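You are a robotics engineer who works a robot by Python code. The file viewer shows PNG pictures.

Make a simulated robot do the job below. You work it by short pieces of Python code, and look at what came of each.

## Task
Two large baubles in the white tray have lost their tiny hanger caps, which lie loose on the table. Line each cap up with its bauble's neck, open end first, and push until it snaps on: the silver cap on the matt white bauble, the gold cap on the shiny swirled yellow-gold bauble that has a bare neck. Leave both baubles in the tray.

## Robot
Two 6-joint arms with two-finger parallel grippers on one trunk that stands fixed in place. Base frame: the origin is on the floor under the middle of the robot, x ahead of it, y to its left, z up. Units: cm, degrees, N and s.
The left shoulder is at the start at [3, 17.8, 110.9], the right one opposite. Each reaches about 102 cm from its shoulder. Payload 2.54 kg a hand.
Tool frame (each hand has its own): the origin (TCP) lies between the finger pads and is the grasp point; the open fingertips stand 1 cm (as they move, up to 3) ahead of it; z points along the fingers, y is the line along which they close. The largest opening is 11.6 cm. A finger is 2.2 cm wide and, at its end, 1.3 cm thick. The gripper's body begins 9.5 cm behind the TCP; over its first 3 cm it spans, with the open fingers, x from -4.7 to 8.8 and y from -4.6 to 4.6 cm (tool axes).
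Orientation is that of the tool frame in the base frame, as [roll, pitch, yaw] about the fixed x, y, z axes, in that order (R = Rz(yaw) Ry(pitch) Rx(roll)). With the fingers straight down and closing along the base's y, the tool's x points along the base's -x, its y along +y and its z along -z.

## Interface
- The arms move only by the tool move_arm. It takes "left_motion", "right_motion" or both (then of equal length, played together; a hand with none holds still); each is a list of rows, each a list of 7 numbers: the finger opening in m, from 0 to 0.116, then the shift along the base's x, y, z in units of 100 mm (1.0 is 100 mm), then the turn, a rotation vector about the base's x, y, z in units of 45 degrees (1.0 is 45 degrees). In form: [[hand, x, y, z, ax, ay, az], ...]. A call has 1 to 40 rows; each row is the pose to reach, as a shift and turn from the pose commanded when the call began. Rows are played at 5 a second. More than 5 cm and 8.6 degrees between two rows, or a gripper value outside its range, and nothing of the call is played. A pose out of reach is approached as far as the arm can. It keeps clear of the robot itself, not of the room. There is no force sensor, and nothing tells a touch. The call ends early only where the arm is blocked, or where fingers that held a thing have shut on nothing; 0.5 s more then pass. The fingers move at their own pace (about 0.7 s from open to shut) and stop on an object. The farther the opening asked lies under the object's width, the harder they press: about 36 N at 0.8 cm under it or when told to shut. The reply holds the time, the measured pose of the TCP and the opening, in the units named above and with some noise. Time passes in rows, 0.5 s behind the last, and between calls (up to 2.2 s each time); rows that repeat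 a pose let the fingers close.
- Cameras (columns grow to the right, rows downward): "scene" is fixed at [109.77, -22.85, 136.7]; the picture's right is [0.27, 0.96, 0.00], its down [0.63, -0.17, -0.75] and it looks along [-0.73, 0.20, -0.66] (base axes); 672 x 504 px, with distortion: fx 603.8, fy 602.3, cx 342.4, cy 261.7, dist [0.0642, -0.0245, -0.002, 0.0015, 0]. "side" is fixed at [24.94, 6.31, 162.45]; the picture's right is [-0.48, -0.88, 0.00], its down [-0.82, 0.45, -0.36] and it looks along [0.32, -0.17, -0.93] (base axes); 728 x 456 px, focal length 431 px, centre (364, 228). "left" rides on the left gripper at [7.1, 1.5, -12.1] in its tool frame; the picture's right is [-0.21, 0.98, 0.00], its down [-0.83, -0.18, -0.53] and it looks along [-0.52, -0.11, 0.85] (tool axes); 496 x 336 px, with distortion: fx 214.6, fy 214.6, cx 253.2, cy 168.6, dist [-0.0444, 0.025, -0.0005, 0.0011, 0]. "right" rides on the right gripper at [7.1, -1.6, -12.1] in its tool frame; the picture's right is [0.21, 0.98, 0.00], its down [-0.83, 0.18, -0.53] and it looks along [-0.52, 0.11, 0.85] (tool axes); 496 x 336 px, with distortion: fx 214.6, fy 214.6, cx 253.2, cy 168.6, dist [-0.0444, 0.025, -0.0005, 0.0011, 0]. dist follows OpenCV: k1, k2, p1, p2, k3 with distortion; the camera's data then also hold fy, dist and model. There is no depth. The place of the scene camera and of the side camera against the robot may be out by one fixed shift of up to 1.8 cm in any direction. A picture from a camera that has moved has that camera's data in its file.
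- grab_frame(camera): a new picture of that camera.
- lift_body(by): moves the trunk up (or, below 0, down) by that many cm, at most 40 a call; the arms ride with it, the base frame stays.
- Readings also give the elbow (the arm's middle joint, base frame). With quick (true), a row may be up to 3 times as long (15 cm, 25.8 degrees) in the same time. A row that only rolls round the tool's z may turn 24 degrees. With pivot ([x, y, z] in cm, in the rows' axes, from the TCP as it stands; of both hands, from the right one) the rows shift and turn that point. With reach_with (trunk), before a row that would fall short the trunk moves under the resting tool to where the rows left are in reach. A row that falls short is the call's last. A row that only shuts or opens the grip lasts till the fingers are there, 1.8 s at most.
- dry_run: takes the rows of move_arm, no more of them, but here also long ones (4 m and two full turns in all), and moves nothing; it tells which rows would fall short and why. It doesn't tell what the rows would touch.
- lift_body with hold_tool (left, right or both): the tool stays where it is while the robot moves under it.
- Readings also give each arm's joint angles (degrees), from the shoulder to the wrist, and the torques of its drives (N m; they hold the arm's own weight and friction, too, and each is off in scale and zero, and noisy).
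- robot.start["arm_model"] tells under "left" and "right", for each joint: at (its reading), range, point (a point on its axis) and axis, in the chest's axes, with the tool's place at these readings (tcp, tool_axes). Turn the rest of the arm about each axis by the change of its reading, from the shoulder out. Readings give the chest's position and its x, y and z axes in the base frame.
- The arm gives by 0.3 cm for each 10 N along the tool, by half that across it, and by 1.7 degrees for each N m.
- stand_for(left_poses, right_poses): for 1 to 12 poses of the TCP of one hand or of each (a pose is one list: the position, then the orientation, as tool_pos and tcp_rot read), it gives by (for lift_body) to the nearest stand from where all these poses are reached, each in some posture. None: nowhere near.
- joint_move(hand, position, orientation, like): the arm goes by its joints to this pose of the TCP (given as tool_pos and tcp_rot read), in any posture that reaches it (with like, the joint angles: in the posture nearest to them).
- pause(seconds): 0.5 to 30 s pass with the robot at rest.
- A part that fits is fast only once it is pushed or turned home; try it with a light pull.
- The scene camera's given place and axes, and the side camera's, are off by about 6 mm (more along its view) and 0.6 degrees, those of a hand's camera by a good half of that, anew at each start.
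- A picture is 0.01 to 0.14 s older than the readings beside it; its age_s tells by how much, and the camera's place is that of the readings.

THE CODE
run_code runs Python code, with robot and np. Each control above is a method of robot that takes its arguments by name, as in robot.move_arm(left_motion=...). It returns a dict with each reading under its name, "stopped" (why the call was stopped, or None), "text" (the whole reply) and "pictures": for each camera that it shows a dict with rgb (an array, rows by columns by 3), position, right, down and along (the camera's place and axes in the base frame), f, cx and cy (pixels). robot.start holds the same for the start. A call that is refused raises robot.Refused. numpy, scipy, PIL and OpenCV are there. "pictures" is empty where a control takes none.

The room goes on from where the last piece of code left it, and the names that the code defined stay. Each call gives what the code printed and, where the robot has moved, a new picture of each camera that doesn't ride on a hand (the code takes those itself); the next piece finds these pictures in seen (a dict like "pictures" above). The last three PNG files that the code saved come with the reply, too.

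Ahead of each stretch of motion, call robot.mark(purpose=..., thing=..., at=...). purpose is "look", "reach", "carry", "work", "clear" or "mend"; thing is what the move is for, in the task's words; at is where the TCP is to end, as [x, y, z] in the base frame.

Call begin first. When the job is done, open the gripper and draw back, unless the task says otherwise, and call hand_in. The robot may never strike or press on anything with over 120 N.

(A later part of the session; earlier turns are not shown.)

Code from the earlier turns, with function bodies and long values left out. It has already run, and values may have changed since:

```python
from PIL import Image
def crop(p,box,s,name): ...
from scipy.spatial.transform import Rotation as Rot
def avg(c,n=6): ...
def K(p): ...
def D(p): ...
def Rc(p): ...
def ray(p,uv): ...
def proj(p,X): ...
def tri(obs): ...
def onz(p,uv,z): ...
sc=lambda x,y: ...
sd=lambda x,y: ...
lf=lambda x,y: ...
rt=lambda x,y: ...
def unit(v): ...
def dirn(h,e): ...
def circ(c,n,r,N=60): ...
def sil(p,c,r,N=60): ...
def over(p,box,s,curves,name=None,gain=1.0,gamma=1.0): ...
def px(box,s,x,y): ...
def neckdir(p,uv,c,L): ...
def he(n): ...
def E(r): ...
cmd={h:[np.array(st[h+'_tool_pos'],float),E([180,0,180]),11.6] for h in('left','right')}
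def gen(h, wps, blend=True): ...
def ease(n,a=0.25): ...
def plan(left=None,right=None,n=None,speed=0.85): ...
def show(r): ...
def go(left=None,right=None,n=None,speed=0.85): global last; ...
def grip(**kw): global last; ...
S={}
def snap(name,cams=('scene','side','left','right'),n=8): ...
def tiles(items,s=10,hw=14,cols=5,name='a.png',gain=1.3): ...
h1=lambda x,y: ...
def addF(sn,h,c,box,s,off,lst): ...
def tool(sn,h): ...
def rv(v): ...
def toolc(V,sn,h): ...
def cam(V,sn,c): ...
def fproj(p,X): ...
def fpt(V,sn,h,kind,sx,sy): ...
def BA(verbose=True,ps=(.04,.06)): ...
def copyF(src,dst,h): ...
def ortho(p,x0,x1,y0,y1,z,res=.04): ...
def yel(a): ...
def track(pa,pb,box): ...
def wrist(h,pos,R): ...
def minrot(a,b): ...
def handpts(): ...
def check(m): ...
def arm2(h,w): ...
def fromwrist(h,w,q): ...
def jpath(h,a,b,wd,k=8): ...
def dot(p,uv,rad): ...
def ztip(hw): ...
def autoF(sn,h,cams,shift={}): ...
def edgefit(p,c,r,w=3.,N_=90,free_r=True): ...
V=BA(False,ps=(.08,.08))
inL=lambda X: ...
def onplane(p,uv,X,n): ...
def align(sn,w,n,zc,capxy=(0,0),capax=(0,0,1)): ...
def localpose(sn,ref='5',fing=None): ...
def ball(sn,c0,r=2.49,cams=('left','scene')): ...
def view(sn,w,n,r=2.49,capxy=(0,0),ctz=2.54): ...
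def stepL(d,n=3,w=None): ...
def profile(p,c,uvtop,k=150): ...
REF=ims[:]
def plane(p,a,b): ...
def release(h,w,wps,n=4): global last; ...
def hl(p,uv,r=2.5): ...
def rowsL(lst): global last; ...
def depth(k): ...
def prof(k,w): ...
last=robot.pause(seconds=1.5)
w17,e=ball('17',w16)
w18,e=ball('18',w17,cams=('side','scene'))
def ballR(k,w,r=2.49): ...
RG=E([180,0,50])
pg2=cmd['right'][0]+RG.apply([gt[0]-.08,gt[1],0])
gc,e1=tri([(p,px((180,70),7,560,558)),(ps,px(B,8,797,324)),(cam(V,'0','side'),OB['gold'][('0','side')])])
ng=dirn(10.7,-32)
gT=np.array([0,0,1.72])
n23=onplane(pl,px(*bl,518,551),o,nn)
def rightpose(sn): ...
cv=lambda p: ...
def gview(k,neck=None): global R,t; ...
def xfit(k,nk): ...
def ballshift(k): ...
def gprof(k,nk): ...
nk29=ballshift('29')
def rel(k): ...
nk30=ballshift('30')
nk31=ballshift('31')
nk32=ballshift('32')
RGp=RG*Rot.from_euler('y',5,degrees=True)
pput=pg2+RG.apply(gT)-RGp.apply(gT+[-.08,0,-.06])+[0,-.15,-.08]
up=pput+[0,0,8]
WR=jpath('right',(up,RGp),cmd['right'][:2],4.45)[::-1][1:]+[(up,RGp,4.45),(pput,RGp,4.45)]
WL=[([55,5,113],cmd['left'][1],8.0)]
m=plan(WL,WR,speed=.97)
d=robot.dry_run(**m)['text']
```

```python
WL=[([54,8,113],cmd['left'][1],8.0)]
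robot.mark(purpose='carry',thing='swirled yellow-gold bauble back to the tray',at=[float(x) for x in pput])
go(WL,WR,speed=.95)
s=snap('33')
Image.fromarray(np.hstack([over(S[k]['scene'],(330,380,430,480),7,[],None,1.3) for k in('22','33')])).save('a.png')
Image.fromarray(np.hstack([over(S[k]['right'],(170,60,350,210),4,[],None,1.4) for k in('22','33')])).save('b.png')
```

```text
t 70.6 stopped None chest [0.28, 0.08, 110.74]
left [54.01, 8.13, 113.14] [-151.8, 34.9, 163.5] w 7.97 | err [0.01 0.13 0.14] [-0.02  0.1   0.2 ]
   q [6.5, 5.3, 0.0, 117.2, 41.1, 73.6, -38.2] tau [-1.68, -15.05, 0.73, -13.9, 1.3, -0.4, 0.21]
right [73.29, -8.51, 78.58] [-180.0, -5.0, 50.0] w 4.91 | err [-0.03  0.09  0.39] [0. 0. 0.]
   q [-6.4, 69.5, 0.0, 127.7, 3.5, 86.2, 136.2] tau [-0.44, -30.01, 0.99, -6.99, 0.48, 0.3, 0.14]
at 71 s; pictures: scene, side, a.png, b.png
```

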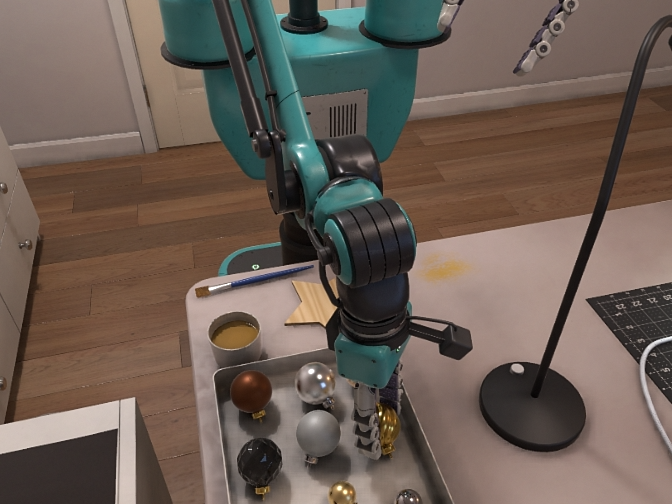

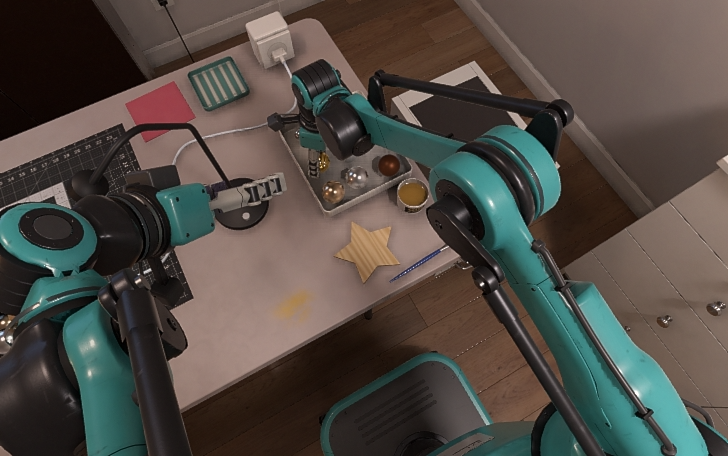

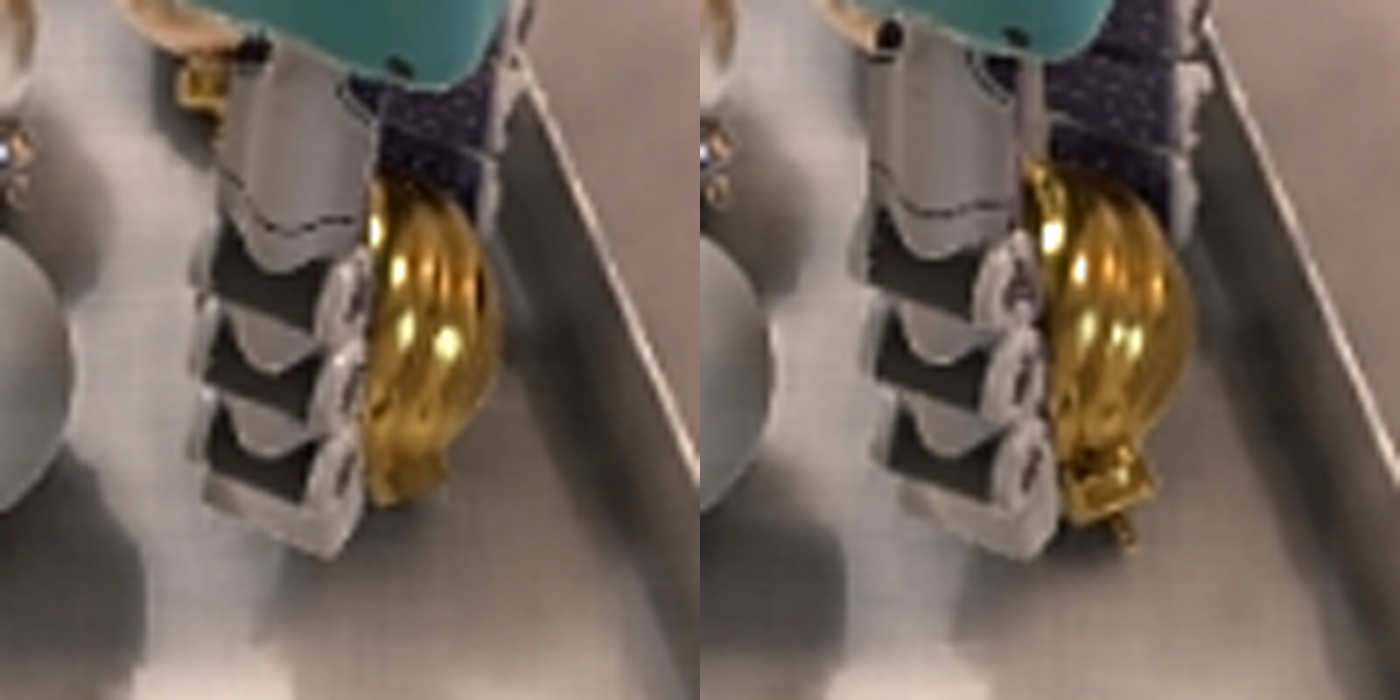

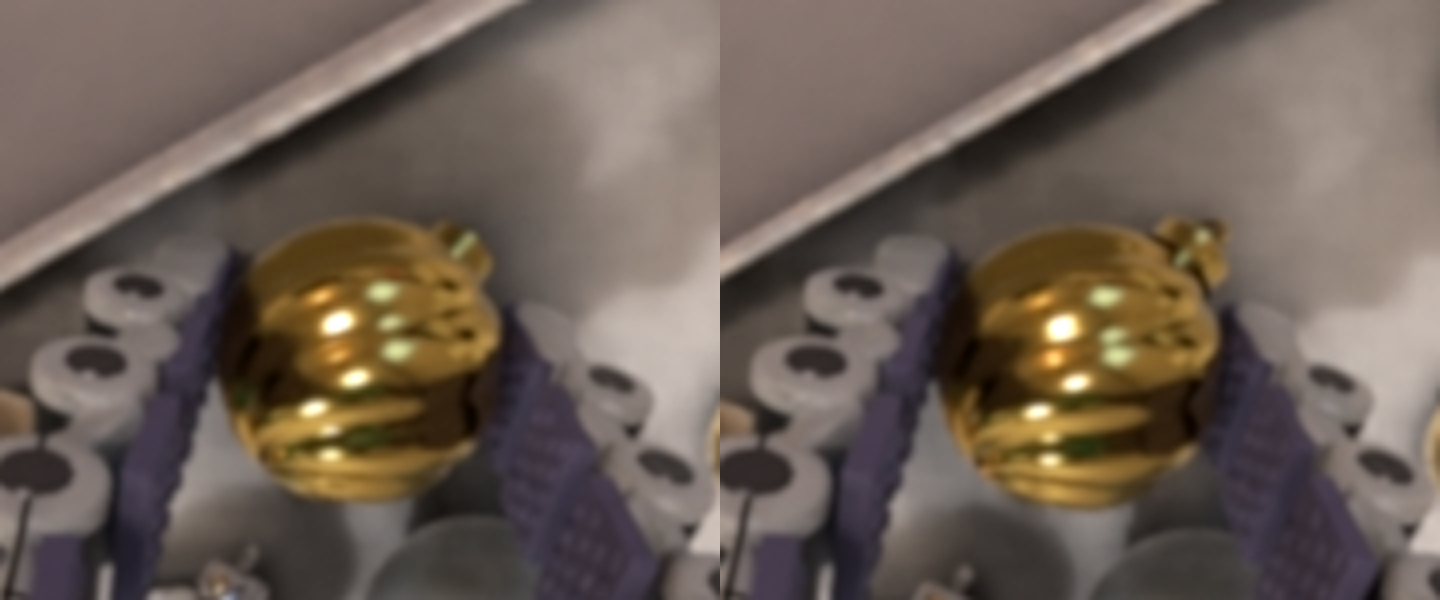

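```python
pe=np.array([64,-20,98.])
robot.mark(purpose='clear',thing='swirled yellow-gold bauble',at=[float(x) for x in pe])
grip(right=5.9)
go(None,[(pput+RGp.apply([0,0,-7]),RGp,5.9),(pe,RGp,8.0)],speed=.8)
s=snap('34',n=12)
ps=cam(V,'34','scene')
Image.fromarray(np.hstack([over(S[k]['scene'],(190,250,480,504),2.6,[],None,1.15) for k in('0','34')])).save('a.png')
over(ps,(280,385,420,485),9,[],'b.png',1.3)
wf,e=ball('34',V[('pt','white')],cams=('scene','side'));print(wf,e)
u,_=edgefit(ps,gc+[0,-.1,0],2.45,free_r=False);gf=onz(ps,u,76.7);print(gf)
Image.fromarray(np.hstack([REF[0],REF[2],profile(ps,wf,fproj(ps,wf+3*dirn(-35,-31))[0]),profile(ps,gf,fproj(ps,gf+3*dirn(12,-30))[0])])).save('c.png')
```

```text
t 71.9 stopped None chest [0.29, 0.07, 110.74]
left [54.0, 8.1, 113.18] [-151.8, 34.9, 163.5] w 7.97 | err [0.   0.1  0.18] [-0.02  0.1   0.2 ]
   q [6.5, 5.2, 0.0, 117.1, 41.1, 73.6, -38.2] tau [-1.22, -14.38, 0.6, -13.6, 1.32, -0.38, 0.18]
right [73.39, -8.4, 78.51] [-180.0, -4.9, 50.0] w 5.86 | err [0.07 0.2  0.32] [-0.08  0.06  0.  ]
   q [-6.4, 69.7, 0.0, 127.6, 3.5, 86.2, 136.2] tau [-0.34, -31.44, 1.02, -7.76, 0.5, 0.09, 0.07]
t 74.4 stopped None chest [0.25, 0.03, 110.74]
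left [53.96, 8.06, 113.12] [-151.9, 34.9, 163.5] w 7.97 | err [-0.04  0.06  0.12] [0.06 0.08 0.26]
   q [6.5, 5.3, 0.0, 117.1, 41.1, 73.6, -38.2] tau [-1.37, -14.71, 0.53, -13.58, 1.3, -0.38, 0.24]
right [64.03, -20.08, 98.29] [179.9, -4.9, 50.0] w 8.05 | err [ 0.03 -0.08  0.29] [-0.14 -0.01 -0.01]
   q [3.6, 36.6, 0.0, 119.8, 3.9, 87.0, 126.2] tau [-1.11, -24.87, 1.06, -9.11, 0.4, 0.19, 0.17]
 edge inliers 72 rms 0.16 dist 70.92
 edge inliers 47 rms 0.12 dist 99.13
[ 72.41 -15.33  76.71] [0.01, 0.01]
 edge inliers 39 rms 0.17 dist 71.62
[73.38 -8.49 76.7 ]
at 74 s; pictures: scene, side, a.png, b.png, c.png
```

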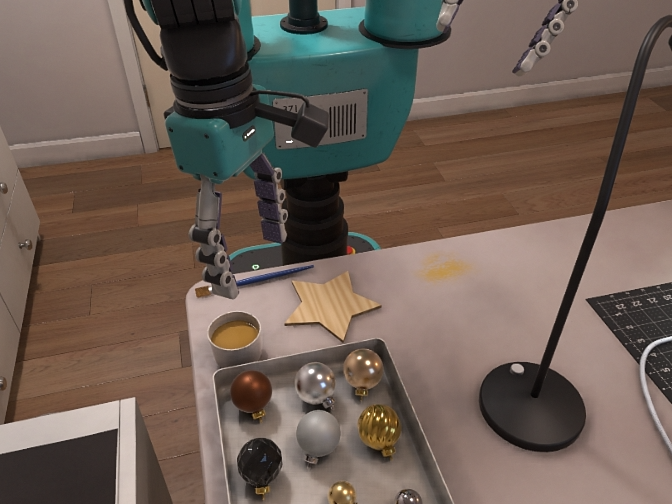

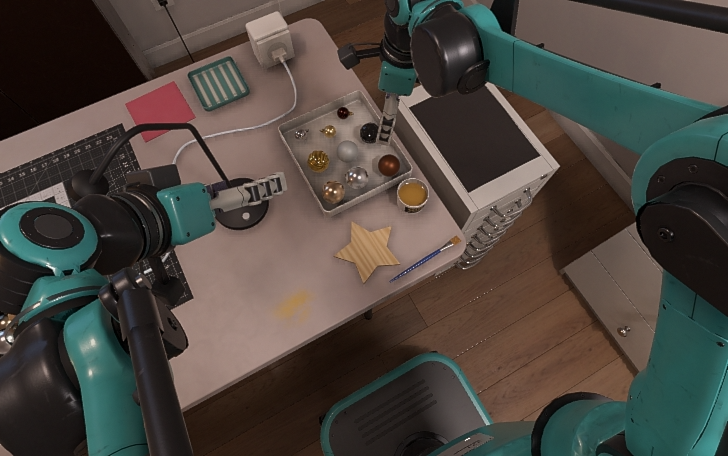

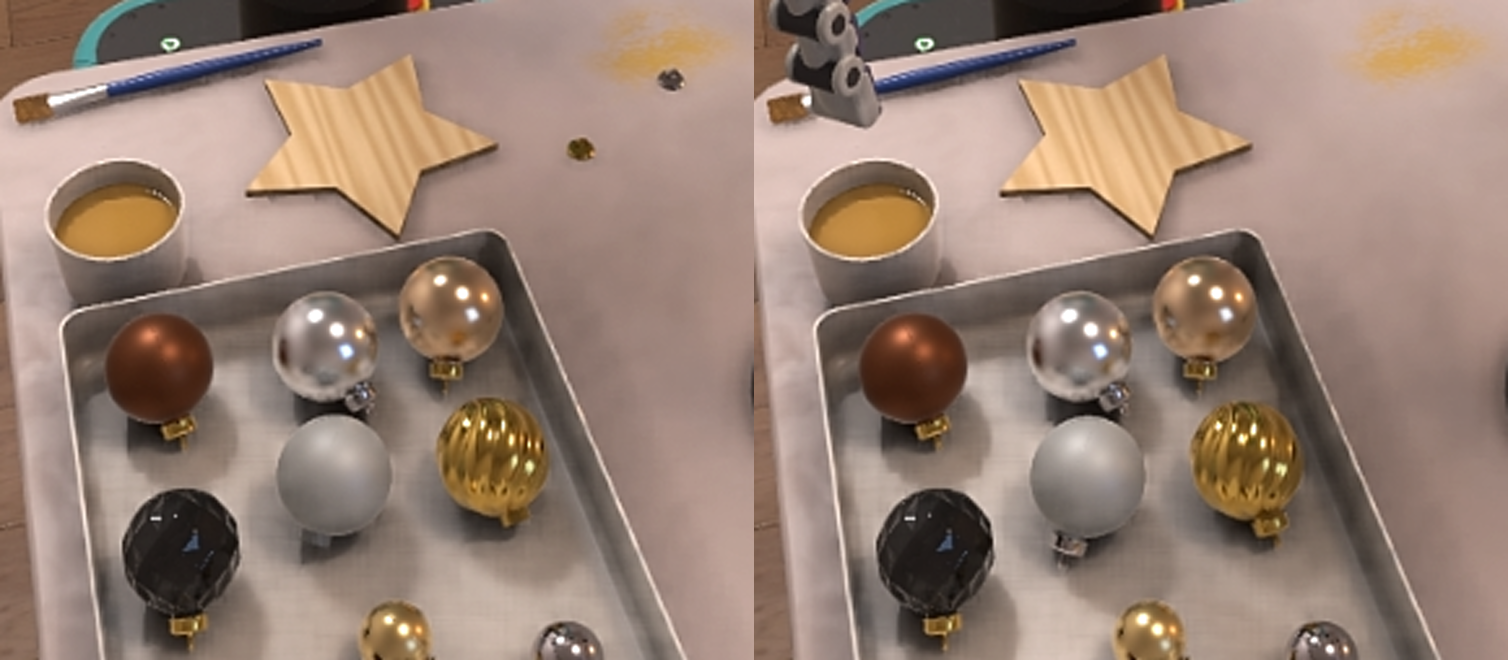

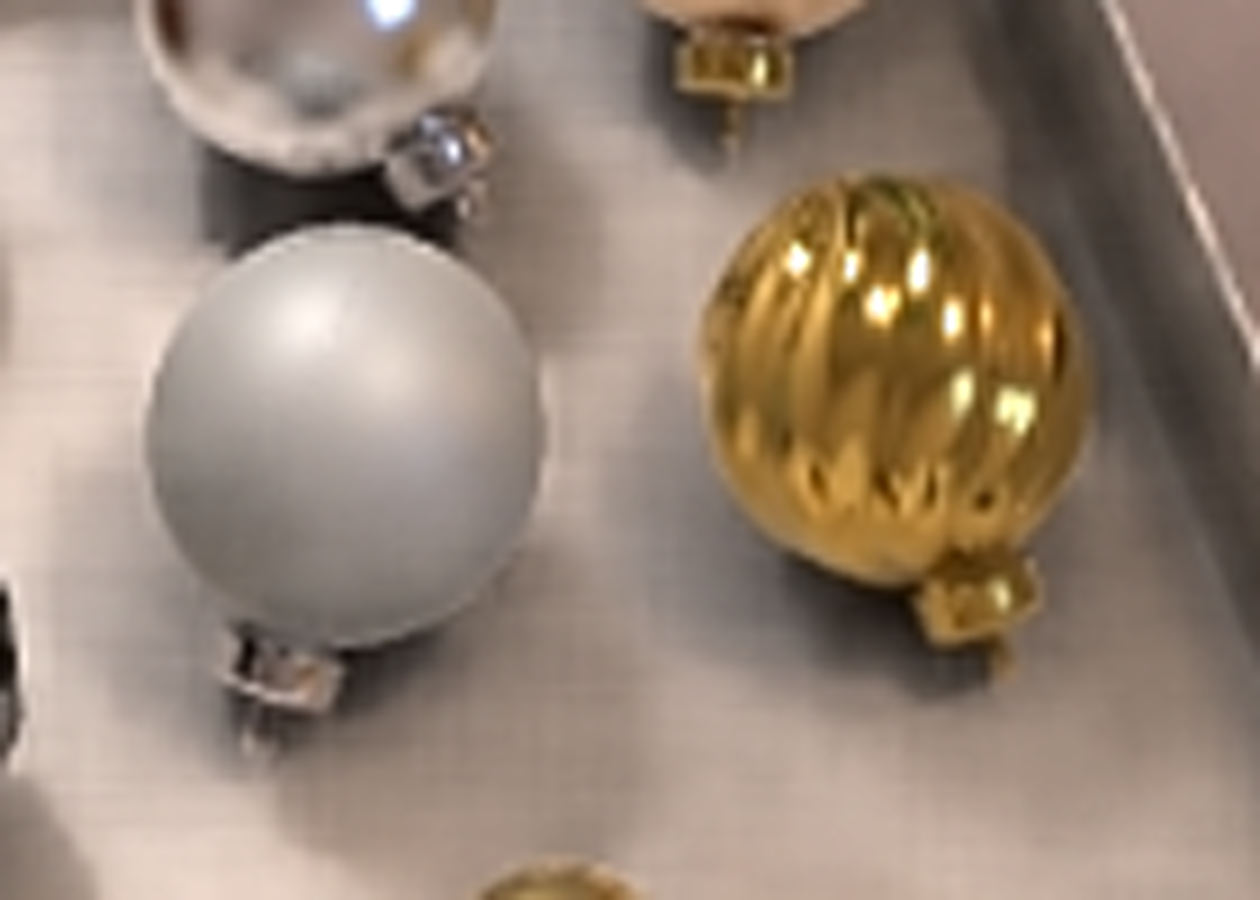

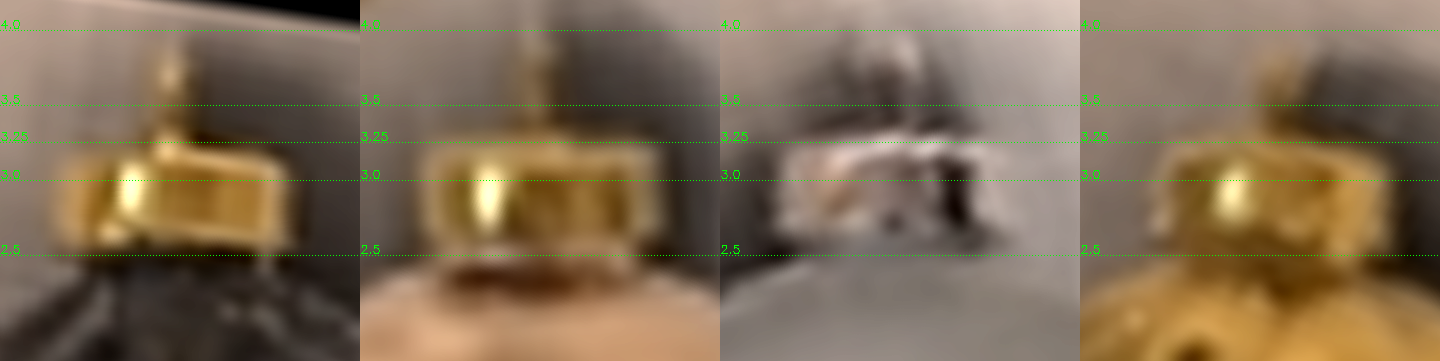

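Request:
hand_in()

```text
Handed in.
```

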